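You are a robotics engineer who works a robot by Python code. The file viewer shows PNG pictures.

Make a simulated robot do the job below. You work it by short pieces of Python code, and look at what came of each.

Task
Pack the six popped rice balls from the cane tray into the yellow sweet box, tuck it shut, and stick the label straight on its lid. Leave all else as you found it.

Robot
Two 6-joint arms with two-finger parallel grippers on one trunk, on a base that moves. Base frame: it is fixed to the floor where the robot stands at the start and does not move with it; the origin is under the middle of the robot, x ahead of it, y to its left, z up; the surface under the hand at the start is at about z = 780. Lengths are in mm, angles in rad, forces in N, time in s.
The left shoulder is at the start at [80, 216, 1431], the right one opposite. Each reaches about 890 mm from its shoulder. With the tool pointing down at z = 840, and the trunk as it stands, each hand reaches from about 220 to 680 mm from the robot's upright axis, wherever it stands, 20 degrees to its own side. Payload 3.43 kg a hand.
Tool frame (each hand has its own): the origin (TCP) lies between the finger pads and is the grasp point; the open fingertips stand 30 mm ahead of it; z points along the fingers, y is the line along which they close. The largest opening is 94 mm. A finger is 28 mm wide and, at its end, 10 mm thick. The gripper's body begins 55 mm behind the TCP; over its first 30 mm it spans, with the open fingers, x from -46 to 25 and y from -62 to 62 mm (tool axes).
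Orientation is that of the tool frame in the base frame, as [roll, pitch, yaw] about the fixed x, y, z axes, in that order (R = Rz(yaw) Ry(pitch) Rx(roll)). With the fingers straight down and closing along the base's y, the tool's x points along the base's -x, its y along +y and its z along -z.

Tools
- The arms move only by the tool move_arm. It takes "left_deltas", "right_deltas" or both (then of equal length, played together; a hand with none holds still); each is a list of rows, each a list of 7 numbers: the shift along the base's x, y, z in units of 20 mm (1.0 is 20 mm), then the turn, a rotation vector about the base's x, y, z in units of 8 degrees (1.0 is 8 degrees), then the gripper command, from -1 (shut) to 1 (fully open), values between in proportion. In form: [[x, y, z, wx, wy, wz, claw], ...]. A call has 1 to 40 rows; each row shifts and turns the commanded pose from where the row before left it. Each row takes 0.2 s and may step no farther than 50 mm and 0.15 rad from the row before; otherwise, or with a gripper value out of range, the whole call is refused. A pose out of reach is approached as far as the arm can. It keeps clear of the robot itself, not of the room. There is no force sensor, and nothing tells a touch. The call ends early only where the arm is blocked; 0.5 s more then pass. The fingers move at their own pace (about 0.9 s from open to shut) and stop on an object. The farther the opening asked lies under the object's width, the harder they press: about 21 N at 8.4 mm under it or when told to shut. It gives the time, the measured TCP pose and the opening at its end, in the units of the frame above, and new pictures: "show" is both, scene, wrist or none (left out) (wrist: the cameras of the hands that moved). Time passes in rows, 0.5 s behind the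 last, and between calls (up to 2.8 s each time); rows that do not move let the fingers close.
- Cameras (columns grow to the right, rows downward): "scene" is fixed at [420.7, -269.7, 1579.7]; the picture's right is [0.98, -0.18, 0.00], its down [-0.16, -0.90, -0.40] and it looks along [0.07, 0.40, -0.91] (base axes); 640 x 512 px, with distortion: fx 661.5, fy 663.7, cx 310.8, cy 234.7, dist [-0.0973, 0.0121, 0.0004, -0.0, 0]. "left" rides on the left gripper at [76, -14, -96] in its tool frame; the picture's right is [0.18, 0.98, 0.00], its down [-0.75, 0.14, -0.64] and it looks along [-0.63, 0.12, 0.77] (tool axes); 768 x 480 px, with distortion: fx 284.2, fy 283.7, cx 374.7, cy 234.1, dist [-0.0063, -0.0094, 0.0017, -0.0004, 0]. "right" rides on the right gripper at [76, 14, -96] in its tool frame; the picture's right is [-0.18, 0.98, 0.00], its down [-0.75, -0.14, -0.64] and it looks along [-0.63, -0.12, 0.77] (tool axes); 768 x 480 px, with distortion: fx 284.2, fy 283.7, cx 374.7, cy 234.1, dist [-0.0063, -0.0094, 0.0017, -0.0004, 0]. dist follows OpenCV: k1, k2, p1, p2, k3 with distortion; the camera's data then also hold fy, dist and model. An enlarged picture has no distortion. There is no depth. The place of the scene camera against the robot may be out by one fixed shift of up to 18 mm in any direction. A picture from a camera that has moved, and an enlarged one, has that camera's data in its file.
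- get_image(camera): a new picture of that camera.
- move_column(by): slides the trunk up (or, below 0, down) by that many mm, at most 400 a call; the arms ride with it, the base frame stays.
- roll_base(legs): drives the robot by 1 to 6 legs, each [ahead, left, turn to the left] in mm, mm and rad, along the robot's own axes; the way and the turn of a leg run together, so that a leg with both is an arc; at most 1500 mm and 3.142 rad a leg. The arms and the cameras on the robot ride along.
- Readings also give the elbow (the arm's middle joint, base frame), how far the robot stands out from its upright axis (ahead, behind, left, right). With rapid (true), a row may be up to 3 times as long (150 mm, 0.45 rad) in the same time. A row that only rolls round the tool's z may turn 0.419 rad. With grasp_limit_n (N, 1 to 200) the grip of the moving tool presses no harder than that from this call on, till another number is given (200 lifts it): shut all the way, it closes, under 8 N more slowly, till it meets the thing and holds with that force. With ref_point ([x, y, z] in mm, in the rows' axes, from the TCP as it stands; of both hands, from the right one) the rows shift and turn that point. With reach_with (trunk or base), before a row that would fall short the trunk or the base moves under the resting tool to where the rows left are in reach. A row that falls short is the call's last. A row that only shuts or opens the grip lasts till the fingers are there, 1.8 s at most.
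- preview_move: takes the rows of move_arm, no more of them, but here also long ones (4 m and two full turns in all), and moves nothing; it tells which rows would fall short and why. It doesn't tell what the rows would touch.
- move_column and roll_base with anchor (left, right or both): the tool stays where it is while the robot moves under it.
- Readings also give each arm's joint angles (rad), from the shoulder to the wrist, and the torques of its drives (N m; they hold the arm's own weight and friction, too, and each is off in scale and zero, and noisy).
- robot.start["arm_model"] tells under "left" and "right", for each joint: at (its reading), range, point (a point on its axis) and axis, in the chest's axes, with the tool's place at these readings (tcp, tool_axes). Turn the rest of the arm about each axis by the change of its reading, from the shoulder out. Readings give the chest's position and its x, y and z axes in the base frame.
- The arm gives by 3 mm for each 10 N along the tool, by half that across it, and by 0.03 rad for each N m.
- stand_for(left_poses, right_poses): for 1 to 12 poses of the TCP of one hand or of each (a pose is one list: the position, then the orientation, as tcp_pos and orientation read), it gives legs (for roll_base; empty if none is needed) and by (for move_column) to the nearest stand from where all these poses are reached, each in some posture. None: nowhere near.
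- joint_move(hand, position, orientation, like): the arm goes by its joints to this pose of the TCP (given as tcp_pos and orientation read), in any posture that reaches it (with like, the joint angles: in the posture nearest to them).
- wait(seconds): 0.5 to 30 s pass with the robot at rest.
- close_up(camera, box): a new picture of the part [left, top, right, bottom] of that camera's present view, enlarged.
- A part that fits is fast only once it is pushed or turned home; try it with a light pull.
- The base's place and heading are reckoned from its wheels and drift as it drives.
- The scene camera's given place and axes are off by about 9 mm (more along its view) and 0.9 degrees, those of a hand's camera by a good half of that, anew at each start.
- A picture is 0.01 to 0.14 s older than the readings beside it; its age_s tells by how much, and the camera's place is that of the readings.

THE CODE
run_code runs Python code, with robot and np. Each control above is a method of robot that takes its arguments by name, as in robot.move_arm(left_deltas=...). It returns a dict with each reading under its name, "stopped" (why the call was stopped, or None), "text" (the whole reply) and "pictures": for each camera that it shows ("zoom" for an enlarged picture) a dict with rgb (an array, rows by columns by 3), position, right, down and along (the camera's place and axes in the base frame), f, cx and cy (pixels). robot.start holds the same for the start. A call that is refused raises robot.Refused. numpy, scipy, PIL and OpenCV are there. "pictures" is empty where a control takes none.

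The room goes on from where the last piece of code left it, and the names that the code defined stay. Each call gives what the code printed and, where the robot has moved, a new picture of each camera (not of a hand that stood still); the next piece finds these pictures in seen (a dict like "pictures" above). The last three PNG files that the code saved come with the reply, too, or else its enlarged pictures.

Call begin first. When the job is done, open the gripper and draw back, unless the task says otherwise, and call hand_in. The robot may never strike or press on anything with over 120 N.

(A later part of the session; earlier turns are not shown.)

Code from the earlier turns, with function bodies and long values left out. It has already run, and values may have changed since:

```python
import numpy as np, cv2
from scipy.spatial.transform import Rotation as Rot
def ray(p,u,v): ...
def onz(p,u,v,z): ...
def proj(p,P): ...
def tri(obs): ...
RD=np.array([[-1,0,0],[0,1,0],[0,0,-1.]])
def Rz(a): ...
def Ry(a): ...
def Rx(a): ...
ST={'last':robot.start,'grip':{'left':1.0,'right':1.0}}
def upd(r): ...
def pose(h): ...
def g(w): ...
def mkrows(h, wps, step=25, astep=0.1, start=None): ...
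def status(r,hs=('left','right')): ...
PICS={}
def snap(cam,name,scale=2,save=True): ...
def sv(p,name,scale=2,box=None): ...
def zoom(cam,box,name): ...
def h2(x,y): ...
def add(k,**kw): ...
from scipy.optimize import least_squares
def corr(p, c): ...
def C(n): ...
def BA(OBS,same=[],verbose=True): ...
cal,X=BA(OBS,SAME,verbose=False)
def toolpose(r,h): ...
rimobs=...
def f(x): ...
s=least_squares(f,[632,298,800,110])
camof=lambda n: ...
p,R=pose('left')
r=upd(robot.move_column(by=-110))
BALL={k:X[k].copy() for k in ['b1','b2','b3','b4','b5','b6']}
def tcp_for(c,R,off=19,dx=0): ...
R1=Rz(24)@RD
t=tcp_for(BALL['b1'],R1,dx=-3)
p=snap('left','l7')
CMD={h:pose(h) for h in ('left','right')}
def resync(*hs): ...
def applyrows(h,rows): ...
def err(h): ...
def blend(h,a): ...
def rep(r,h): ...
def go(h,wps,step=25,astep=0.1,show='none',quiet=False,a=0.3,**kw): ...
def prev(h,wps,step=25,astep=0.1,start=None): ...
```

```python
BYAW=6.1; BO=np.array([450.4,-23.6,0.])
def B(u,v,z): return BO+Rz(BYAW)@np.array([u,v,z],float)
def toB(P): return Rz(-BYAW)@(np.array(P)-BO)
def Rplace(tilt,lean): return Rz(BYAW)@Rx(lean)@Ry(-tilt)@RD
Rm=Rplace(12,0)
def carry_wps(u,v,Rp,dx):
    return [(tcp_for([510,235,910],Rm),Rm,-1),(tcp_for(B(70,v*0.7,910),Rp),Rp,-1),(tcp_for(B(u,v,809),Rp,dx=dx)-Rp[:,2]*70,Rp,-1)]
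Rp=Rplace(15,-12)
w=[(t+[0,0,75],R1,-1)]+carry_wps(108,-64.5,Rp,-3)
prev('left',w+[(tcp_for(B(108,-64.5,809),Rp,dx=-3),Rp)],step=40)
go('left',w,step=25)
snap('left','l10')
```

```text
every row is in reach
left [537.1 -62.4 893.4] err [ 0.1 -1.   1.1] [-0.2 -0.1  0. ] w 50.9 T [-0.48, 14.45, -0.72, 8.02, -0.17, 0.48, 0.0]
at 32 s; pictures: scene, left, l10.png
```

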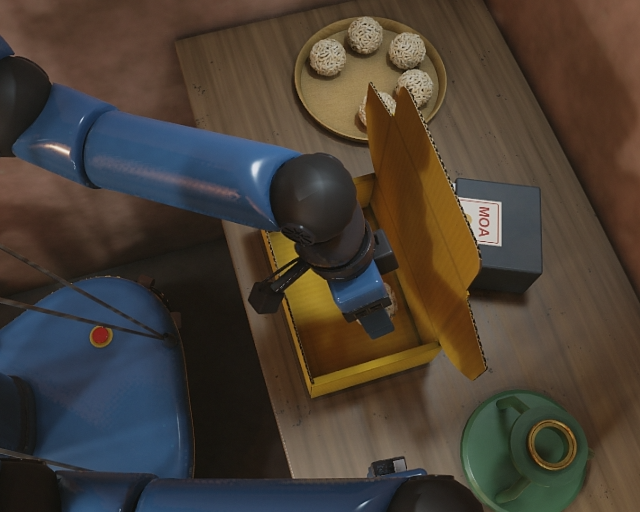

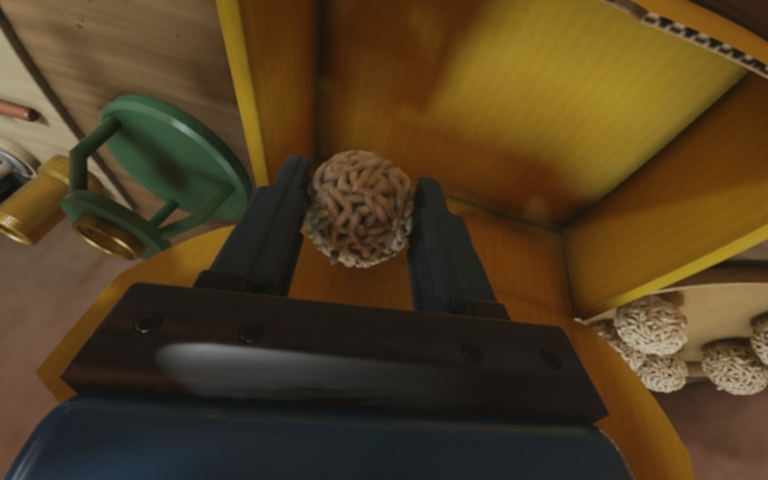

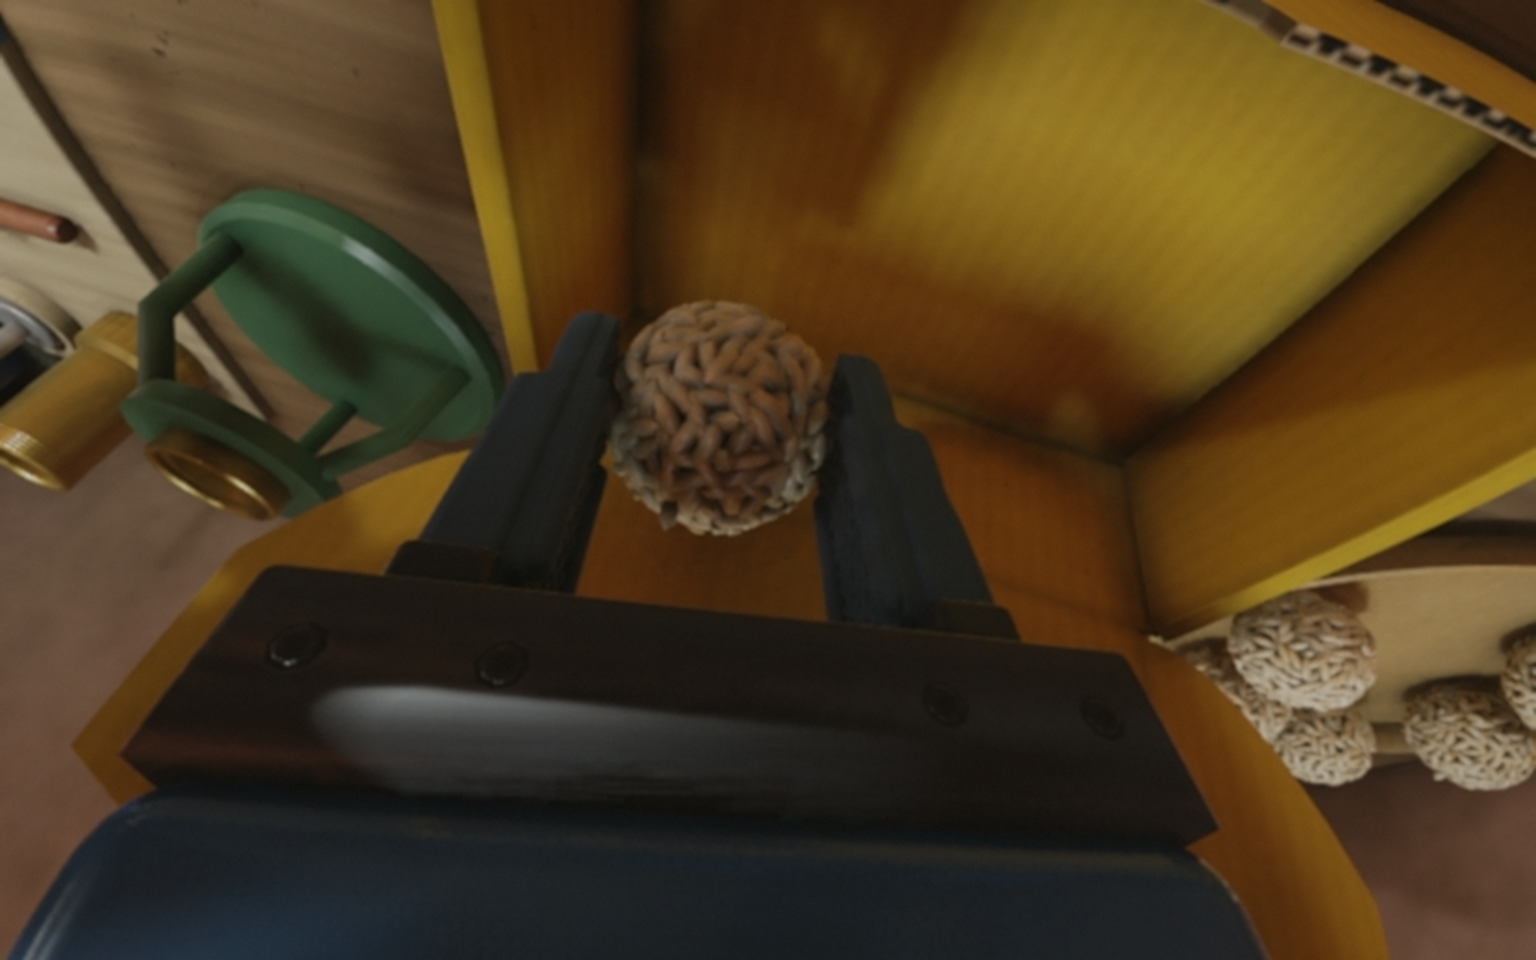

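```python
def setdown(u,v,Rp,dx,z=808,wopen=57):
    t=tcp_for(B(u,v,z),Rp,dx=dx)
    go('left',[(t-Rp[:,2]*12,Rp,-1)],step=15,quiet=True)
    go('left',[(t,Rp,-1)],step=5)
    go('left',[(None,None,g(wopen),1)],quiet=True)
    go('left',[(None,None,g(wopen),2)])
    go('left',[(t-Rp[:,2]*20,Rp,None,4),(t-Rp[:,2]*85,Rp)],step=20)
setdown(108,-64.5,Rp,-3)
snap('left','l11');print(proj(C('l11'),B(108,-64.5,807))*2)
```

```text
left [555.6 -74.6 825.8] err [-0.9 -1.1  0.6] [-0.1 -0.2  0.2] w 51.0 T [-0.64, 14.88, -0.6, 6.08, -0.02, 0.52, 0.0]
left [555.8 -72.7 825.8] err [-0.3  0.8  0.4] [-0.1 -0.1  0.1] w 57.1 T [-0.29, 15.72, -0.55, 7.47, -0.16, 0.53, -0.01]
left [532.5 -58.9 905.2] err [-0.3 -0.1 -0.3] [ 0.1  0.3 -0.1] w 57.1 T [-0.56, 14.92, -0.62, 7.19, -0.13, 0.57, -0.02]
[[723.8 282.2]]
at 37 s; pictures: scene, left, l11.png
```

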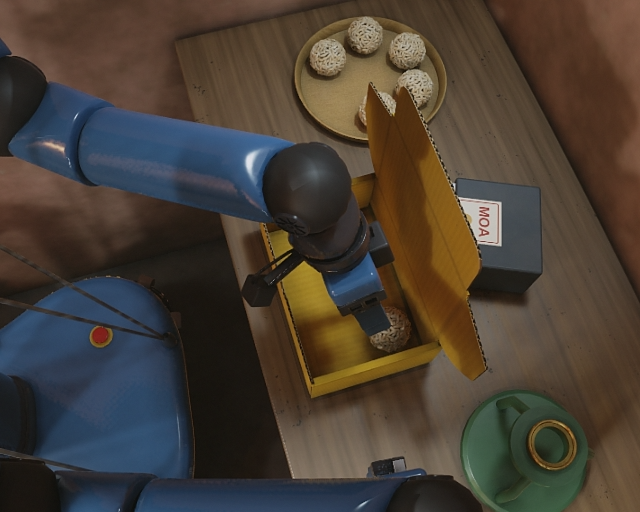

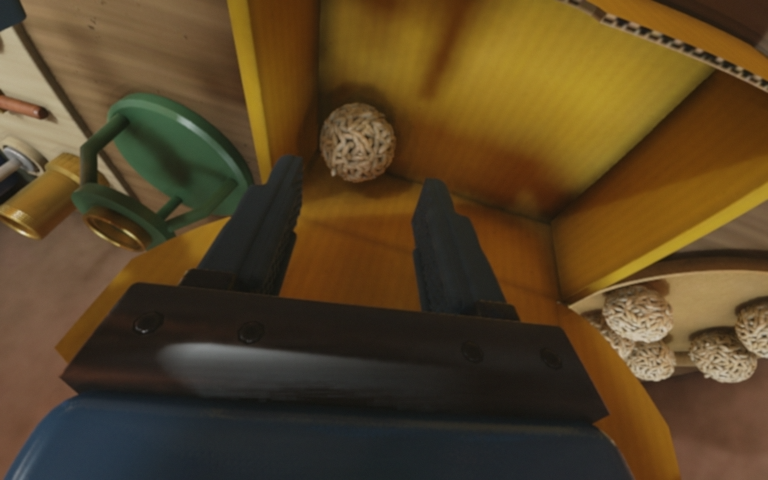

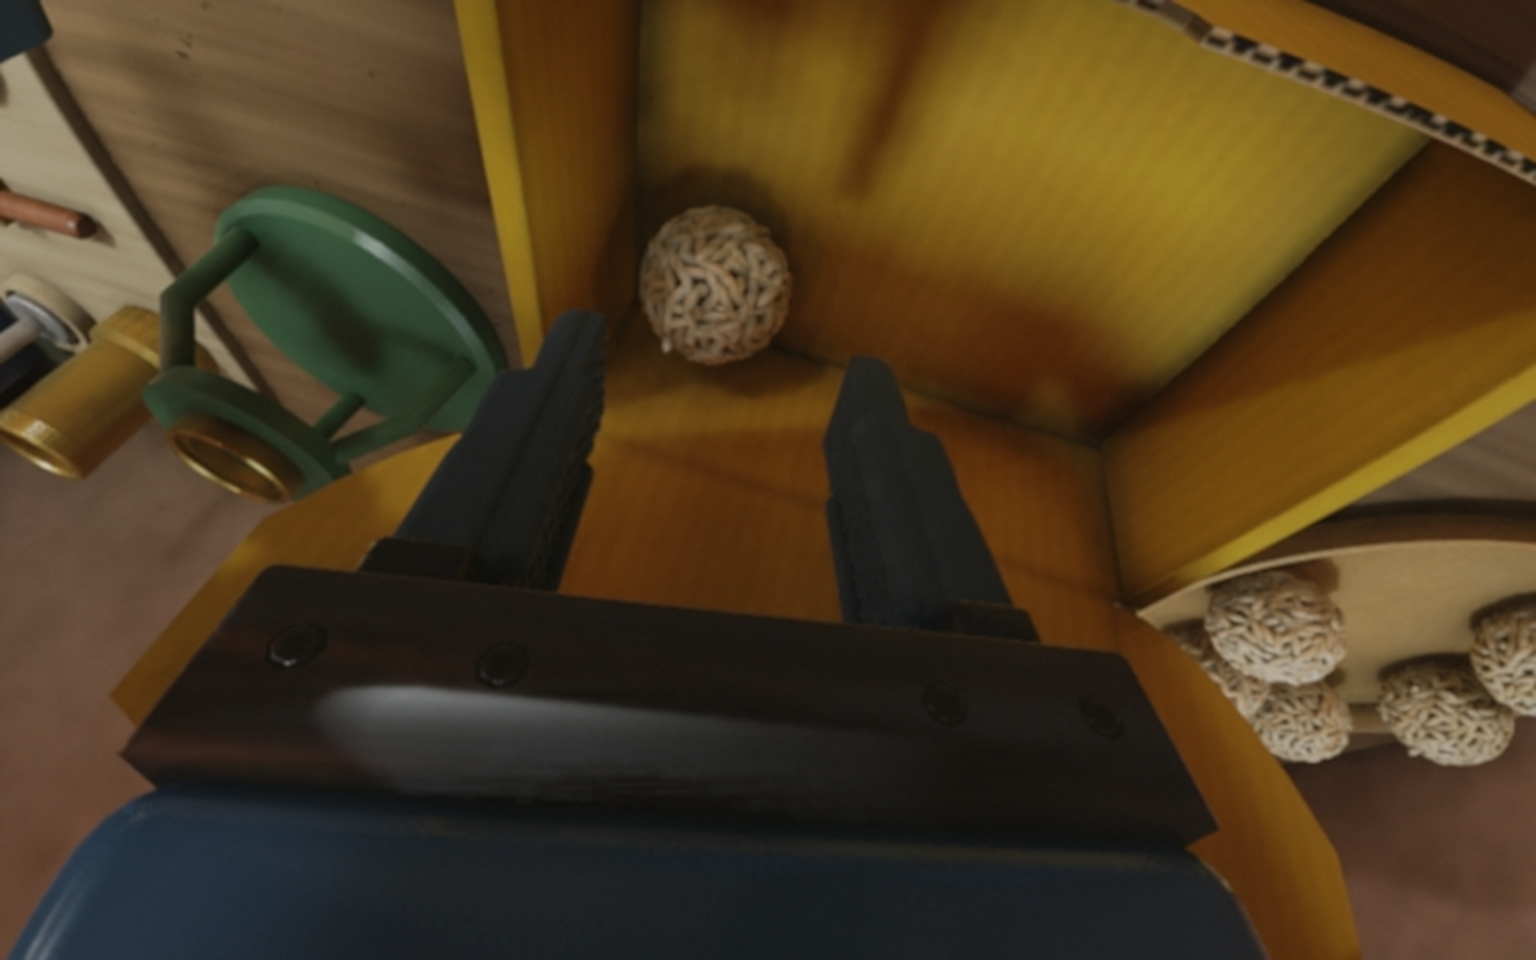

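```python
def toTray():
    return [(tcp_for(B(65,toB(CMD['left'][0])[1]*0.8,910),Rm),Rm),(tcp_for([510,235,910],Rm),Rm,g(62))]
def pick(k,R,name,dx=0,wp=[]):
    t=tcp_for(BALL[k],R,dx=dx)
    go('left',wp+[(t-R[:,2]*75,R,g(62))],quiet=True)
    go('left',[(t-R[:,2]*42,R,g(62))],step=15,quiet=True)
    snap('left',name,scale=1); print('expect',proj(C(name),BALL[k]))
    go('left',[(t,R,g(62))],step=8)
    go('left',[(None,None,-1,1)],grasp_limit_n=4,quiet=True)
    r=go('left',[(None,None,-1,2)])
    assert 47<r['left_gripper_width']<56
    go('left',[(t+[0,0,25],R,-1,4),(t+[0,0,75],R,-1)],step=20,quiet=True)
    assert 47<ST['last']['left_gripper_width']<56
def place(u,v,Rp,name,dx=0):
    r=go('left',carry_wps(u,v,Rp,dx),quiet=True)
    assert 47<r['left_gripper_width']<56
    setdown(u,v,Rp,dx,z=809)
    snap('left',name,scale=1); print('expect',proj(C(name),B(u,v,808)))
pick('b2',Rz(-15)@RD,'l12',wp=toTray())
place(108,64.5,Rplace(15,12),'l13')
```

```text
expect [[358.9 162.6]]
left [577.3 337.9 825.9] err [0.7 0.9 0.6] [ 0.3 -0.1  0.1] w 62.0 T [-0.39, 16.47, -0.5, 7.47, -0.12, 0.19, 0.0]
left [577.7 338.4 825.9] err [0.8 0.8 0.2] [-0.2  0.1  0.1] w 52.8 T [-0.44, 16.66, -0.53, 7.01, -0.14, 0.16, -0.03]
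left [547.8  46.5 825.9] err [ 1.3 -1.2 -1.1] [-0.   0.1  0.1] w 52.8 T [-0.37, 13.31, -0.6, 7.05, -0.5, 0.11, -0.05]
left [545.6  47.1 827. ] err [-0.8 -0.2  0.3] [ 0.3  0.  -0. ] w 56.9 T [-0.36, 15.02, -0.5, 7.38, -0.5, 0.27, 0.0]
left [527.   27.4 906.9] err [ 0.6 -1.  -0.4] [-0.1  0.1  0. ] w 56.9 T [-0.34, 14.31, -0.35, 7.06, -0.51, 0.31, -0.01]
expect [[364.  135.7]]
at 58 s; pictures: scene, left, l12.png, l13.png
```

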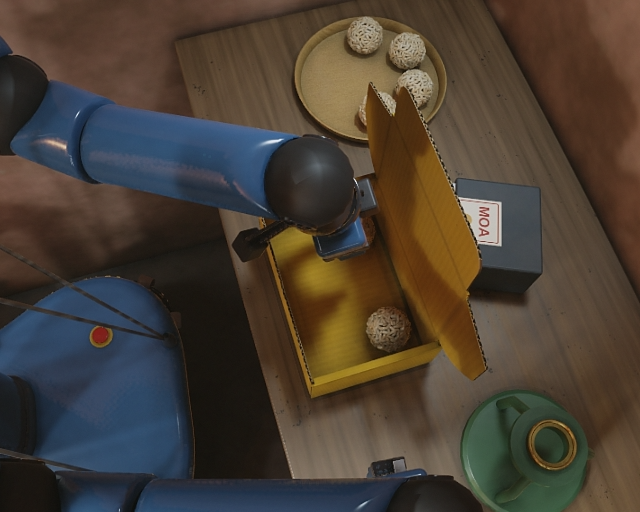

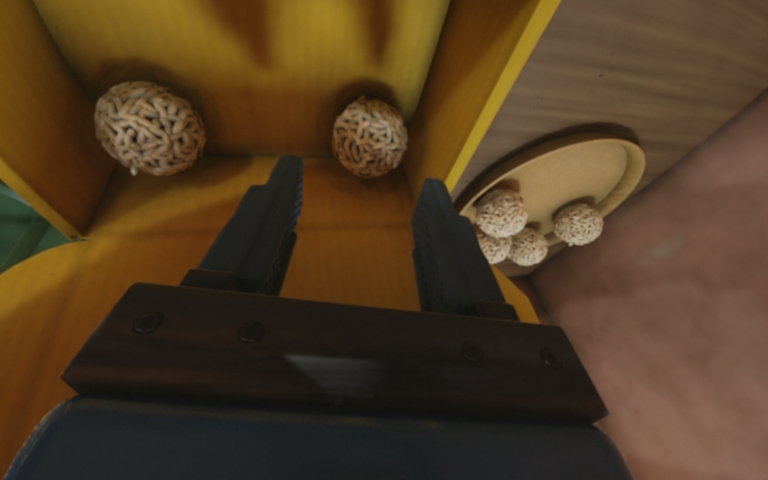

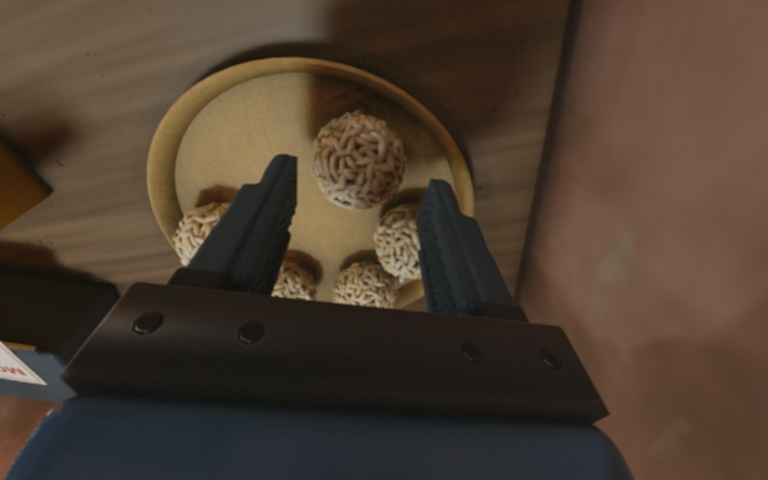

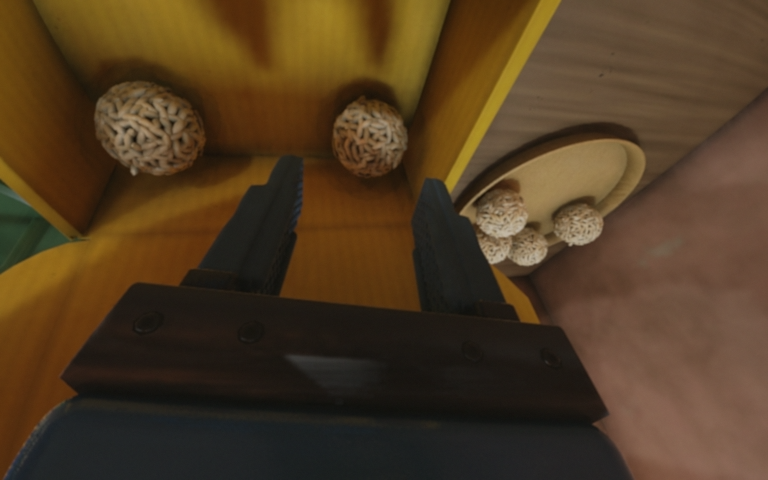

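```python
R6=Rx(-14)@Ry(-8)@RD
pick('b6',R6,'l14',wp=toTray()+[(tcp_for([560,255,905],R6),R6)])
go('left',[(tcp_for([560,255,905],R6),R6,-1)],quiet=True)
place(108,0,Rplace(15,0),'l15')
```

```text
expect [[365.  162.9]]
left [625.4 235.2 825.1] err [ 0.4 -0.2  0.5] [ 0.1  0.1 -0.1] w 61.6 T [-0.41, 16.84, -0.54, 7.45, 0.12, 0.23, 0.03]
left [625.6 234.7 824.8] err [ 0.4 -0.5  0. ] [-0.1 -0.3 -0.1] w 50.6 T [-0.56, 17.1, -0.44, 6.83, 0.16, 0.3, 0.0]
left [552.5 -12.4 826.8] err [-0.4  0.2 -0.6] [-0.1 -0.3  0.2] w 50.6 T [-0.55, 14.9, -0.5, 7.64, -0.29, 0.42, -0.03]
left [552.7 -12.5 826.6] err [-0.1  0.1 -0.4] [-0.  -0.1  0.1] w 57.0 T [-0.37, 15.16, -0.64, 7.2, -0.31, 0.42, -0.02]
left [530.8 -16.2 909.8] err [-0.2 -1.2  0.3] [0.  0.2 0.2] w 57.0 T [0.1, 14.08, -0.66, 7.63, -0.32, 0.32, -0.05]
expect [[363.5 136.2]]
at 80 s; pictures: scene, left, l14.png, l15.png
```

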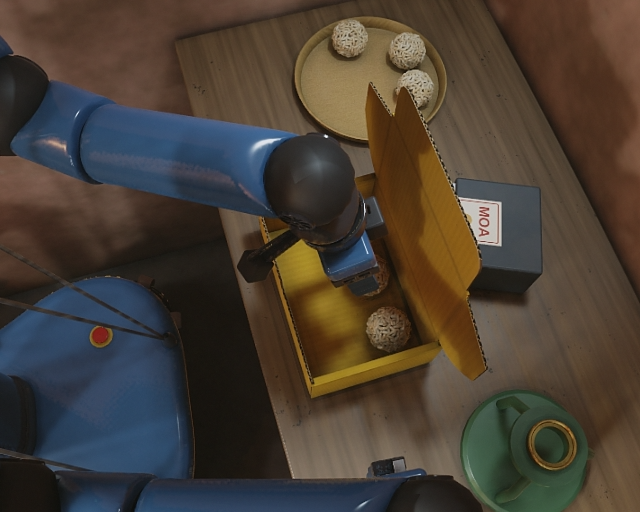

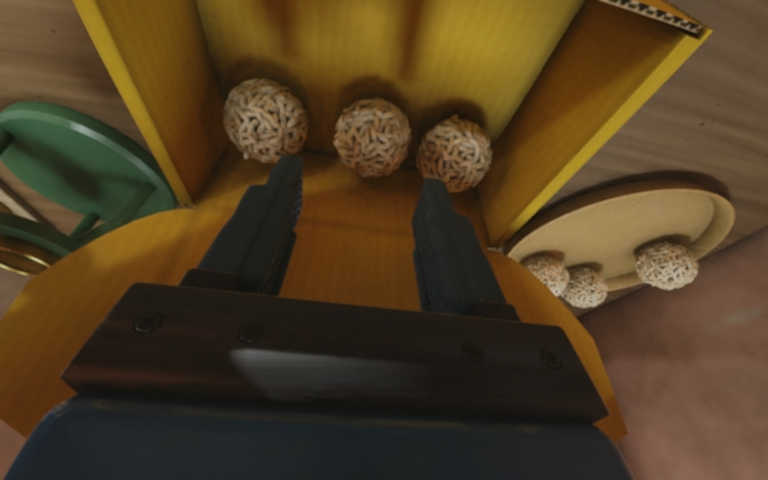

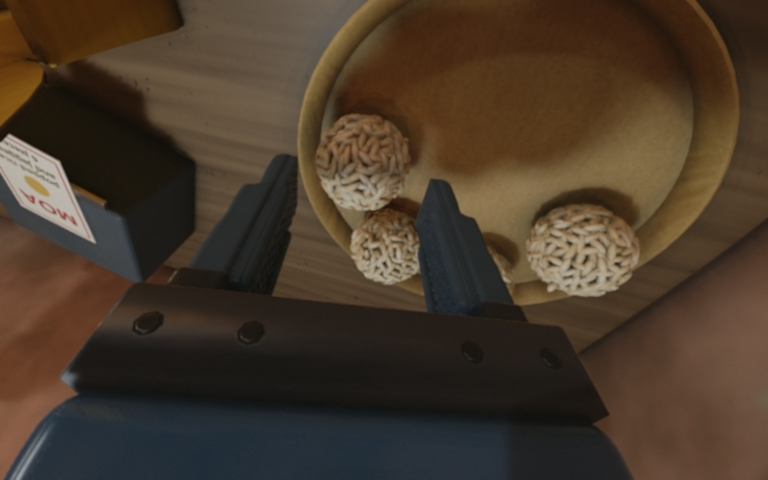

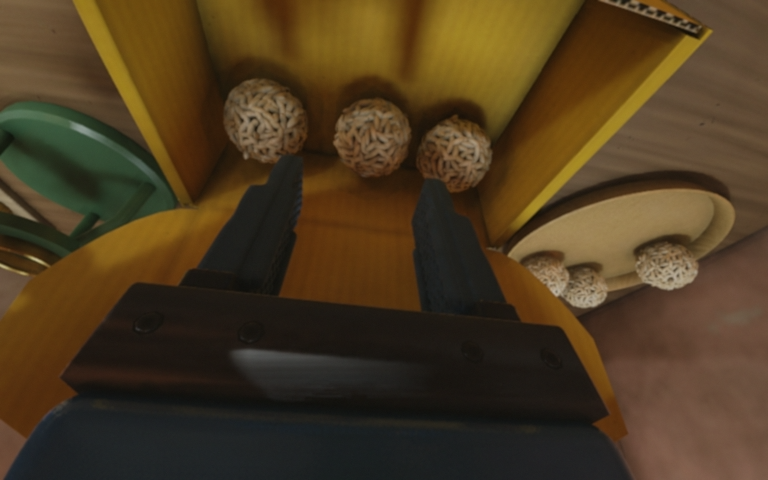

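```python
print('b3 at l14',onz(C('l14'),583,250,806.5))
go('left',toTray()+[(tcp_for([570,290,920],Ry(-8)@RD),Ry(-8)@RD)],quiet=True)
snap('left','l16'); snap('scene','s2')
for k in ('b3','b4','b5'): print(k,proj(C('l16'),BALL[k])*2,proj(C('s2'),BALL[k])*2)
```

```text
b3 at l14 [640.  367.2 806.5]
b3 [[872.5 382.7]] [[730.   68.9]]
b4 [[767.1 450.8]] [[814.  100.1]]
b5 [[639.  425.4]] [[829.9 175.6]]
at 84 s; pictures: scene, left, l16.png, s2.png
```

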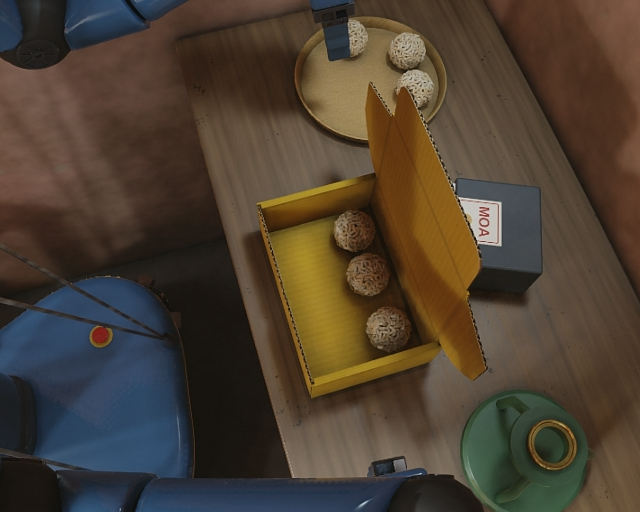

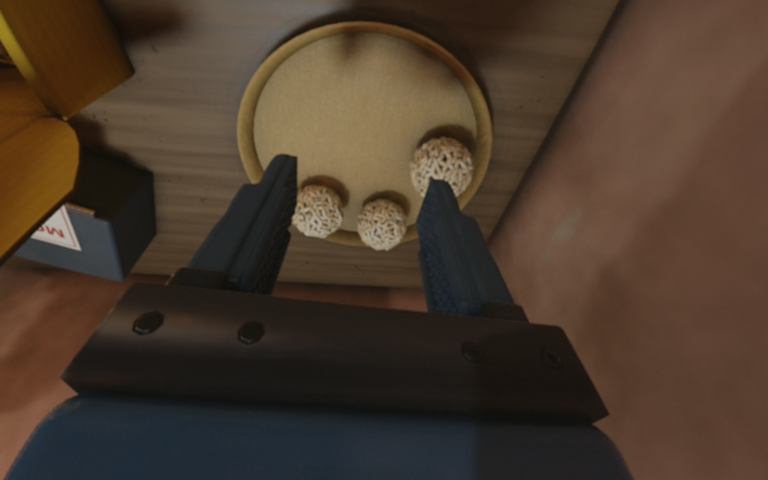

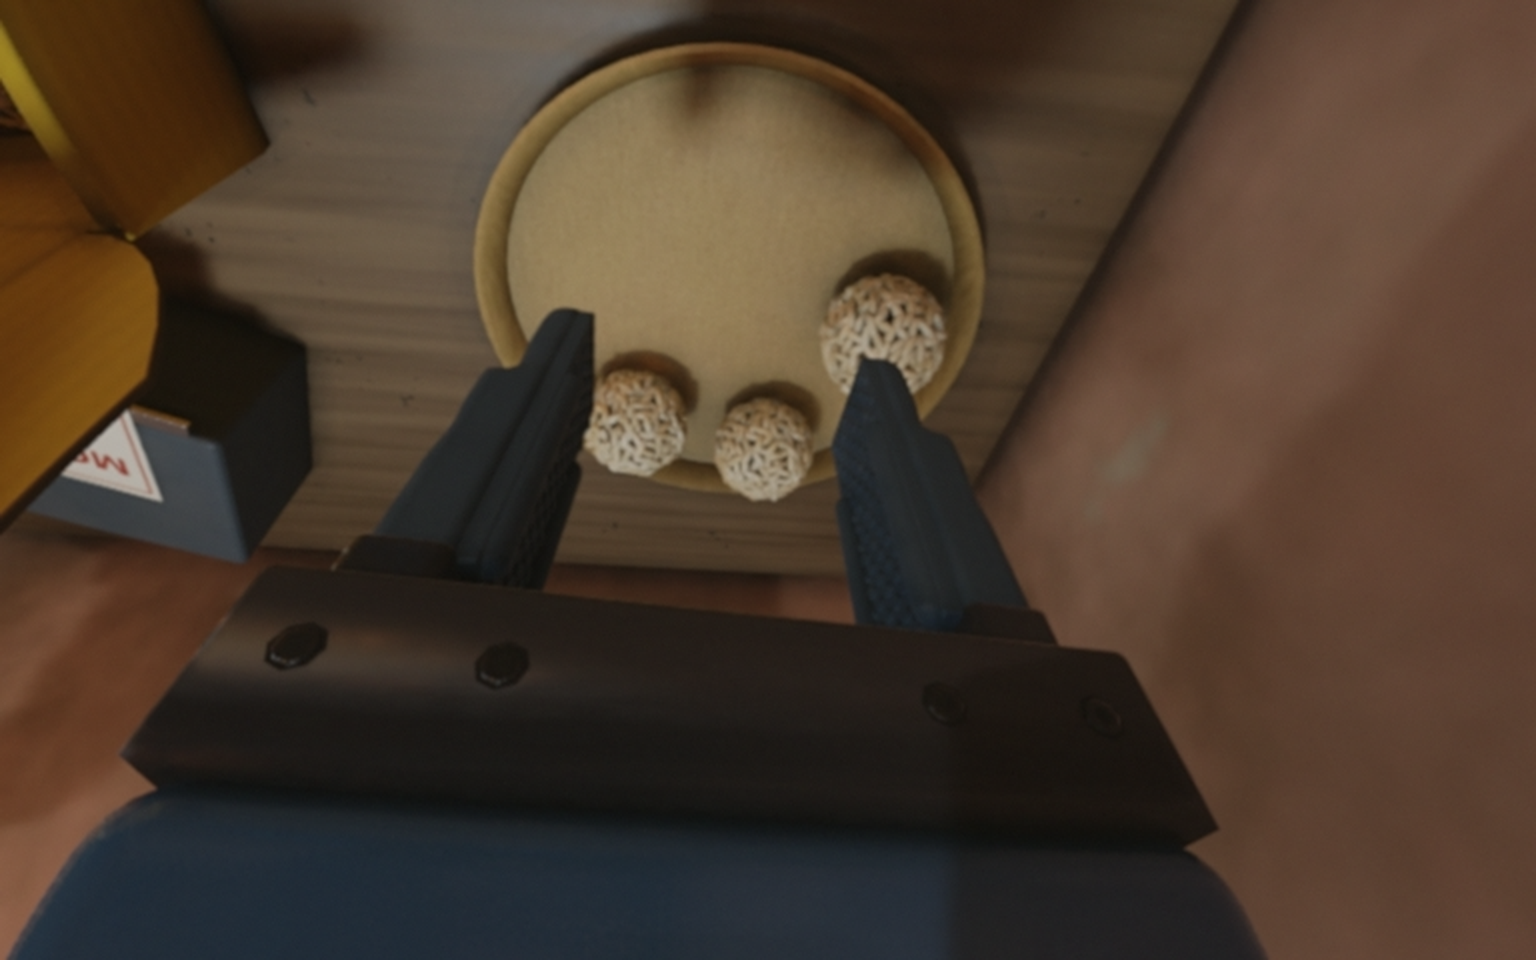

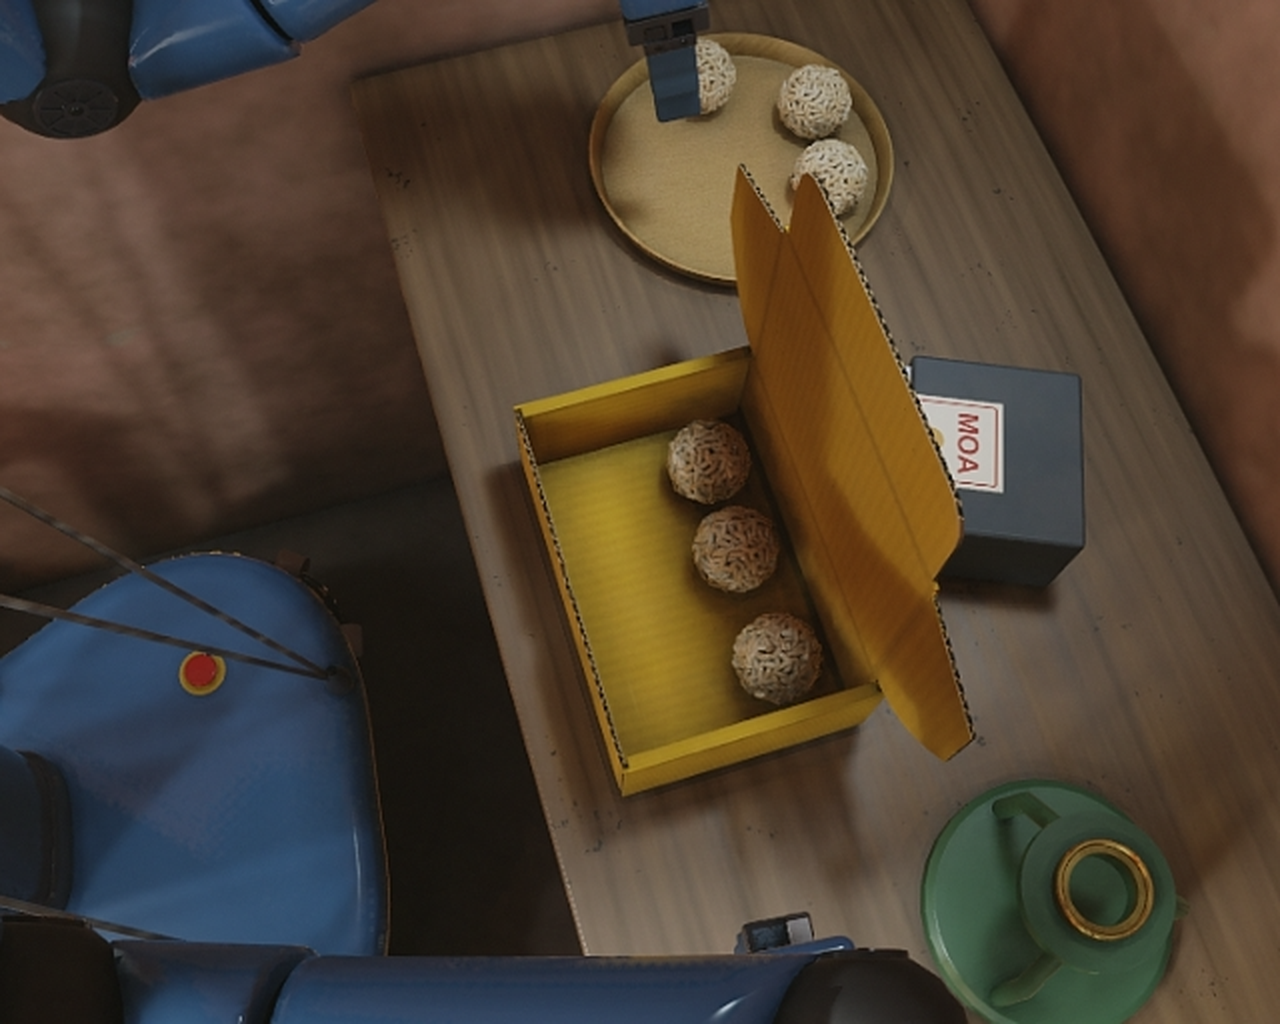

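```python
a=onz(C('l16'),*h2(883,336),806.5); b=onz(C('s2'),*h2(699,77),806.5); print(a,b)
print([toB(onz(C('s2'),*h2(u,v),807.5)) for u,v in [(708,462),(735,548),(777,658)]])
BALL['b3']=(a+b)/2
R3=Rx(13)@Ry(-3)@RD
pick('b3',R3,'l17')
place(49,-64,Rplace(0,-12),'l18')
```

```text
[613.9 362.8 806.5] [615.3 364.3 806.5]
[array([113.1,  67.1, 807.5]), array([111. ,   6.3, 807.5]), array([113. , -68.4, 807.5])]
expect [[361.3 165.5]]
left [612.3 360.1 824.6] err [-1.3  0.8 -0.4] [ 0.3 -0.   0.1] w 62.0 T [-0.48, 17.37, -0.55, 7.16, -0.36, 0.17, -0.06]
left [613.5 358.7 825.9] err [ 0.2 -0.6  0.8] [0.1 0.1 0.1] w 51.3 T [-0.27, 18.06, -0.55, 7.11, -0.4, 0.23, -0.02]
left [506.3 -78.3 827.7] err [ 0.8 -0.2  0.1] [-0.1 -0.1  0. ] w 51.3 T [-0.53, 15.67, -0.57, 7.76, 0.07, 0.32, -0.01]
left [504.6 -78.6 829. ] err [-0.8 -0.3  1. ] [-0. -0.  0.] w 57.3 T [-0.26, 15.53, -0.53, 7.25, 0.06, 0.31, 0.0]
left [506.5 -58.4 911.1] err [2.9 2.1 0.4] [-0.2 -0.1  0. ] w 57.3 T [-0.24, 15.56, -0.58, 7.05, 0.1, 0.29, -0.04]
expect [[363.8 132.3]]
at 102 s; pictures: scene, left, l17.png, l18.png
```

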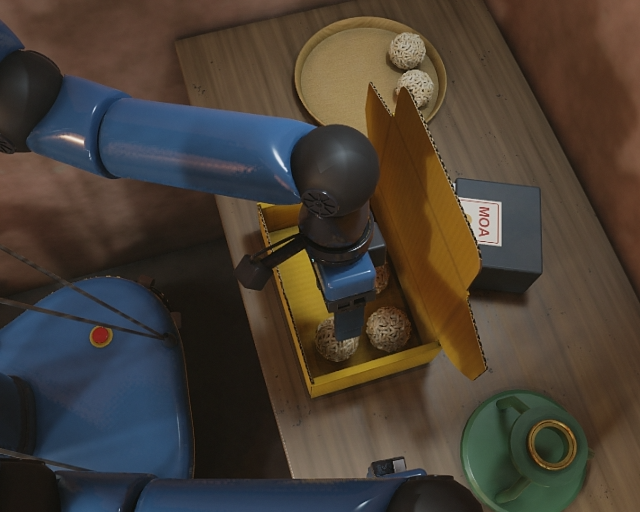

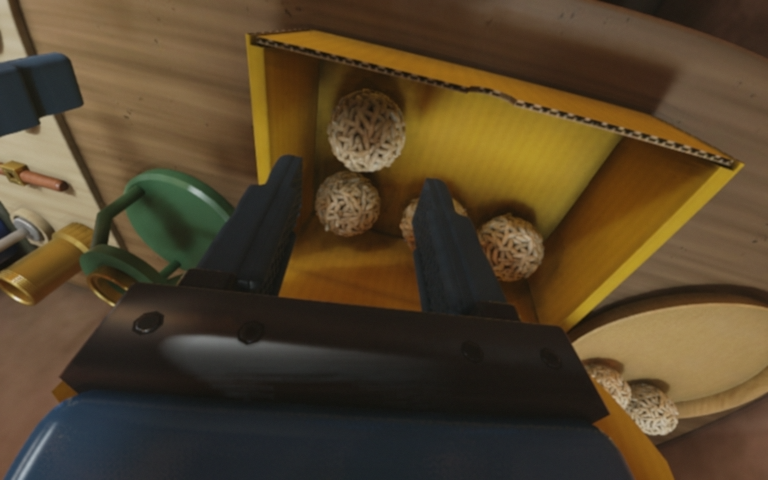

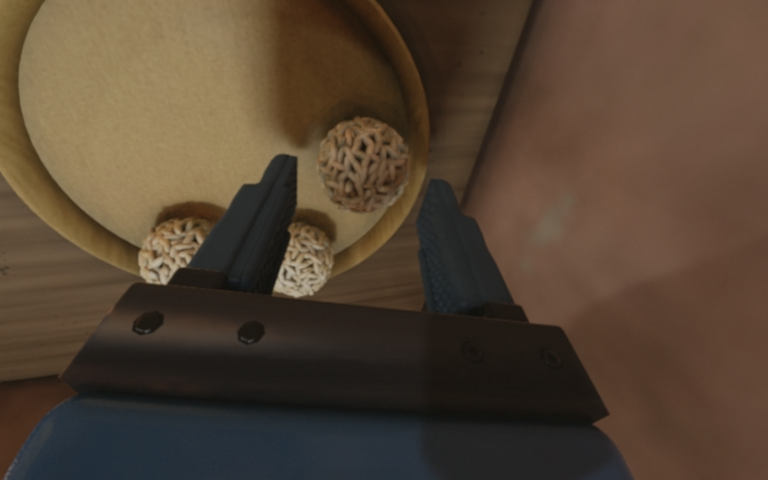

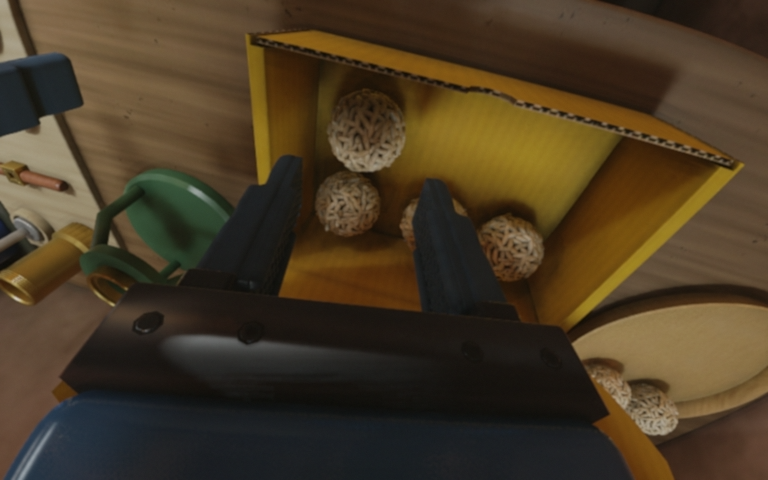

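```python
R4=Rz(33)@Ry(-18)@RD
w=toTray()+[(tcp_for([600,290,905],R4),R4)]
prev('left',w+[(tcp_for(BALL['b4'],R4)-R4[:,2]*75,R4),(tcp_for(BALL['b4'],R4),R4)],step=45,astep=.14)
pick('b4',R4,'l19',wp=w)
go('left',[(tcp_for([590,290,905],R4),R4,-1)],quiet=True)
place(49,64,Rplace(0,12),'l20')
```

```text
every row is in reach
expect [[360.8 164.6]]
left [691.1 325.  826.5] err [0.6 0.3 1.7] [ 0.1 -0.1  0.2] w 62.2 T [-0.16, 19.8, -0.57, 7.11, -0.18, 0.46, -0.06]
left [691.  325.3 826.7] err [0.3 0.3 1. ] [ 0.1 -0.1  0.1] w 52.6 T [-0.48, 19.9, -0.62, 6.59, -0.22, 0.53, -0.02]
left [494.5  42.  828.5] err [1.8 0.7 0.9] [-0.3 -0.   0.2] w 52.6 T [-1.19, 14.71, -0.55, 6.51, -0.25, 0.34, 0.0]
left [494.9  41.8 828.2] err [1.1 0.2 0.2] [ 0.1  0.3 -0.2] w 56.5 T [-0.5, 14.18, -0.52, 7.11, -0.3, 0.02, 0.01]
left [493.7  23.  909.2] err [-0.9 -0.7 -1.5] [ 0.   0.3 -0.2] w 56.5 T [0.16, 15.36, -0.79, 6.63, -0.3, 0.05, -0.01]
expect [[365.1 137.6]]
at 125 s; pictures: scene, left, l19.png, l20.png
```

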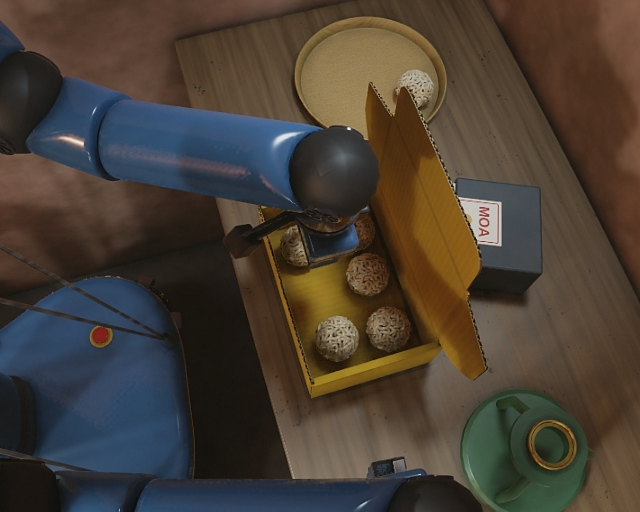

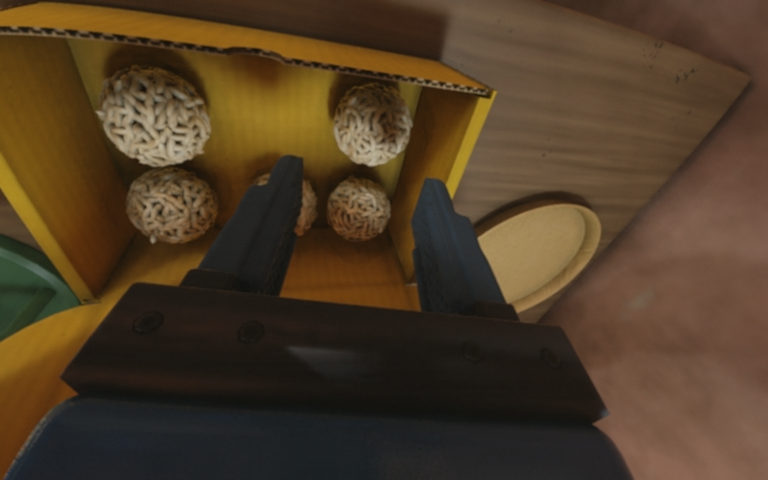

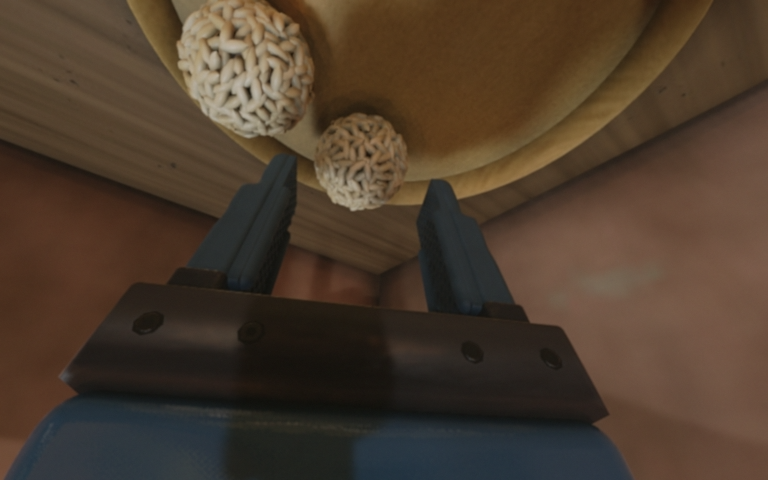

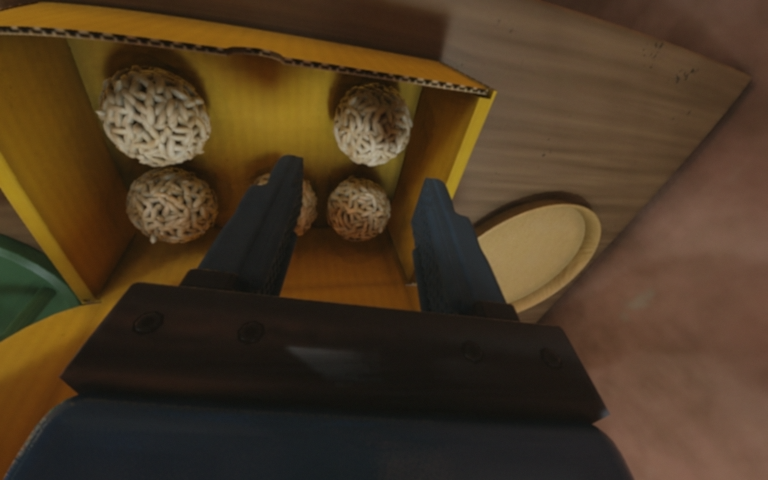

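```python
print([toB(onz(C('l20'),u,v,807.5)) for u,v in [(155,116),(372,124)]])
R5=Rz(-20)@Ry(-15)@RD
w=toTray()+[(tcp_for([590,275,905],R5),R5)]
pick('b5',R5,'l21',wp=w)
go('left',[(tcp_for([590,275,905],R5),R5,-1)],quiet=True)
snap('scene','s3')
```

```text
[array([ 47. , -61.4, 807.5]), array([ 39.3,  67.4, 807.5])]
expect [[363.9 165.9]]
left [684.4 259.9 825.6] err [-0.9 -1.4  0.6] [-0.  -0.2 -0. ] w 61.7 T [-0.57, 19.27, -0.67, 7.22, -0.03, 0.33, -0.01]
left [683.9 259.9 825.1] err [-0.8 -0.7 -0.1] [-0.  -0.1 -0. ] w 52.8 T [-0.46, 19.23, -0.5, 6.76, -0.02, 0.4, -0.03]
at 137 s; pictures: scene, left, l21.png, s3.png
```

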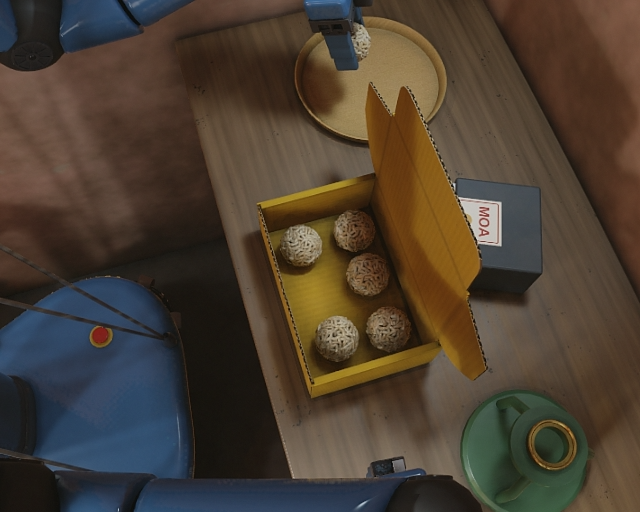

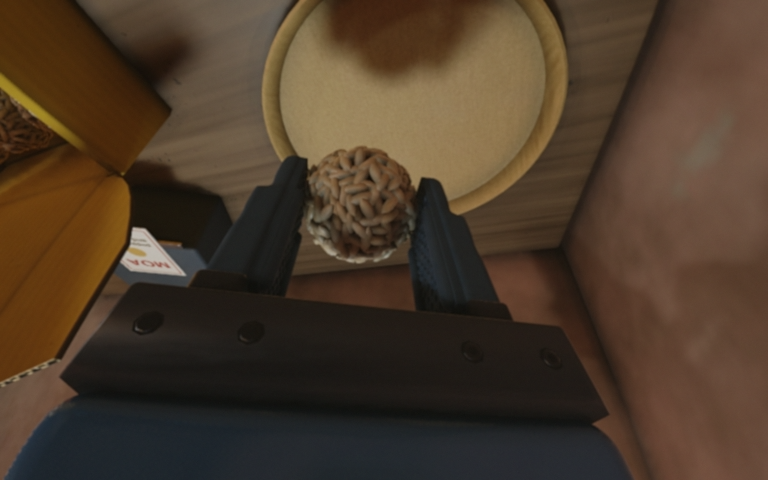

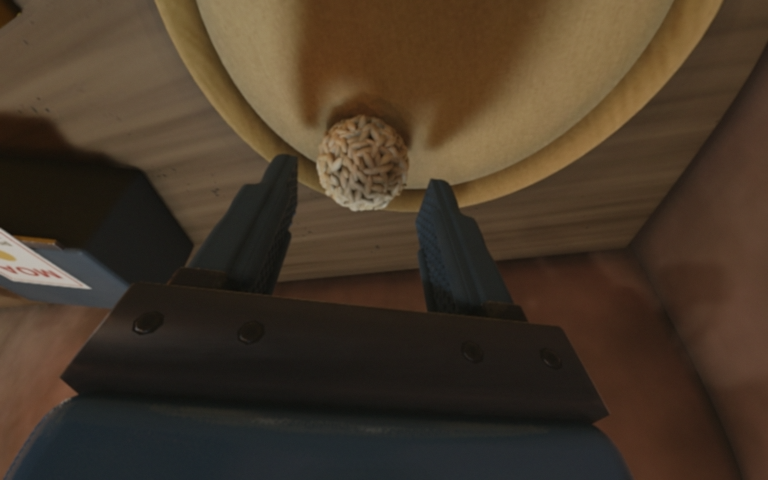

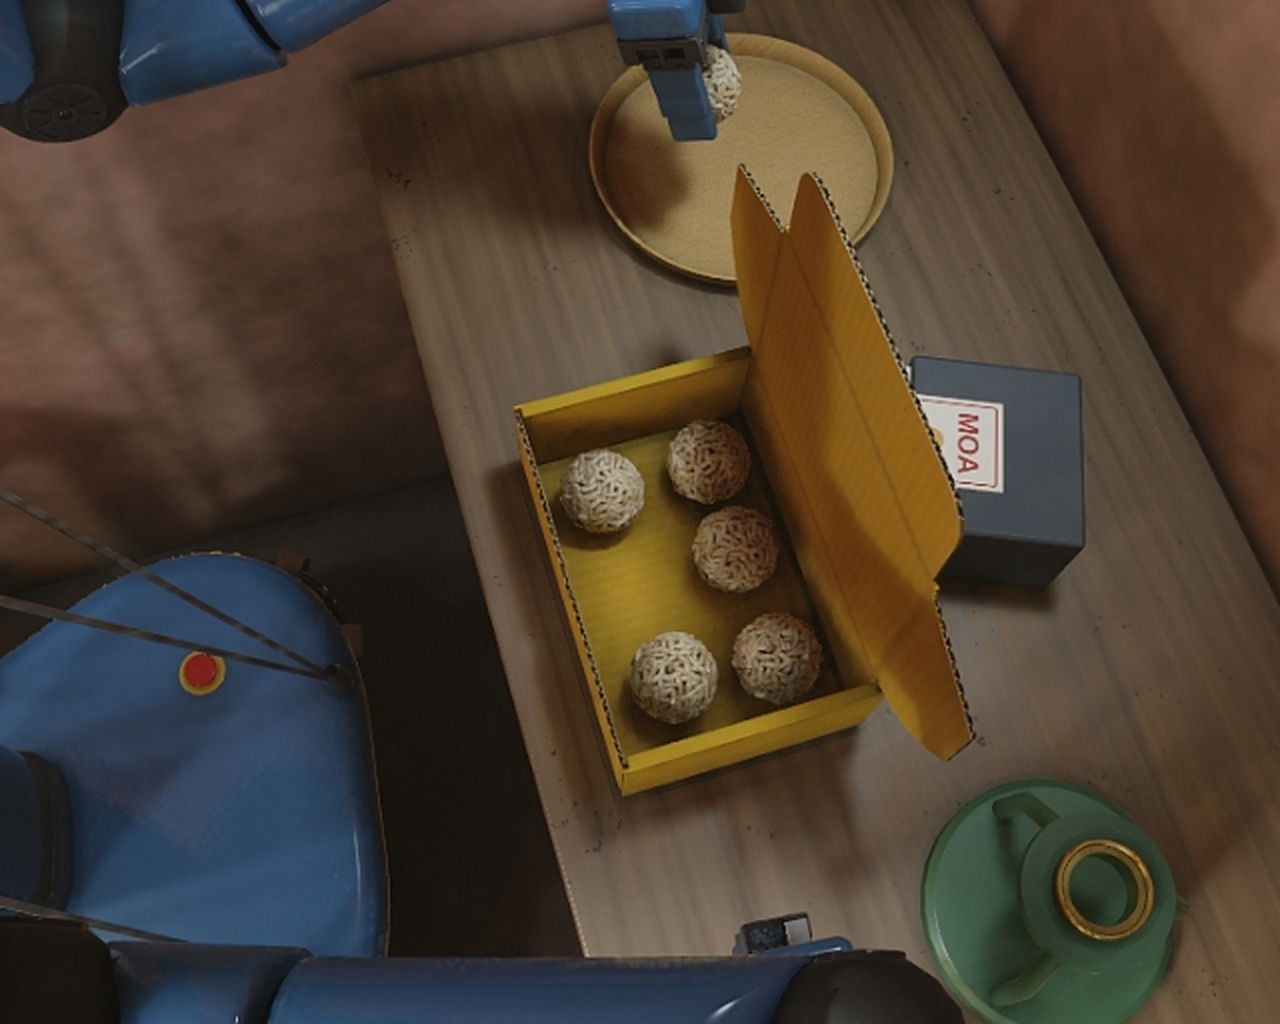

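```python
place(55,2.5,Rplace(0,0),'l22')
```

```text
left [505.5 -14.6 828. ] err [ 0.7  0.7 -0. ] [ 0.1 -0.  -0. ] w 52.8 T [-0.67, 14.92, -0.55, 7.45, -0.11, 0.19, 0.01]
left [505.8 -14.7 828.4] err [0.5 0.3 0.2] [ 0. -0. -0.] w 56.4 T [-0.26, 15.2, -0.59, 7.07, -0.14, 0.13, -0.03]
left [504.1 -15.1 912. ] err [-0.7  0.2 -1. ] [ 0.1 -0.2 -0. ] w 56.4 T [0.05, 14.65, -0.57, 7.13, -0.12, 0.05, -0.07]
expect [[362.7 137.2]]
at 147 s; pictures: scene, left, l22.png
```

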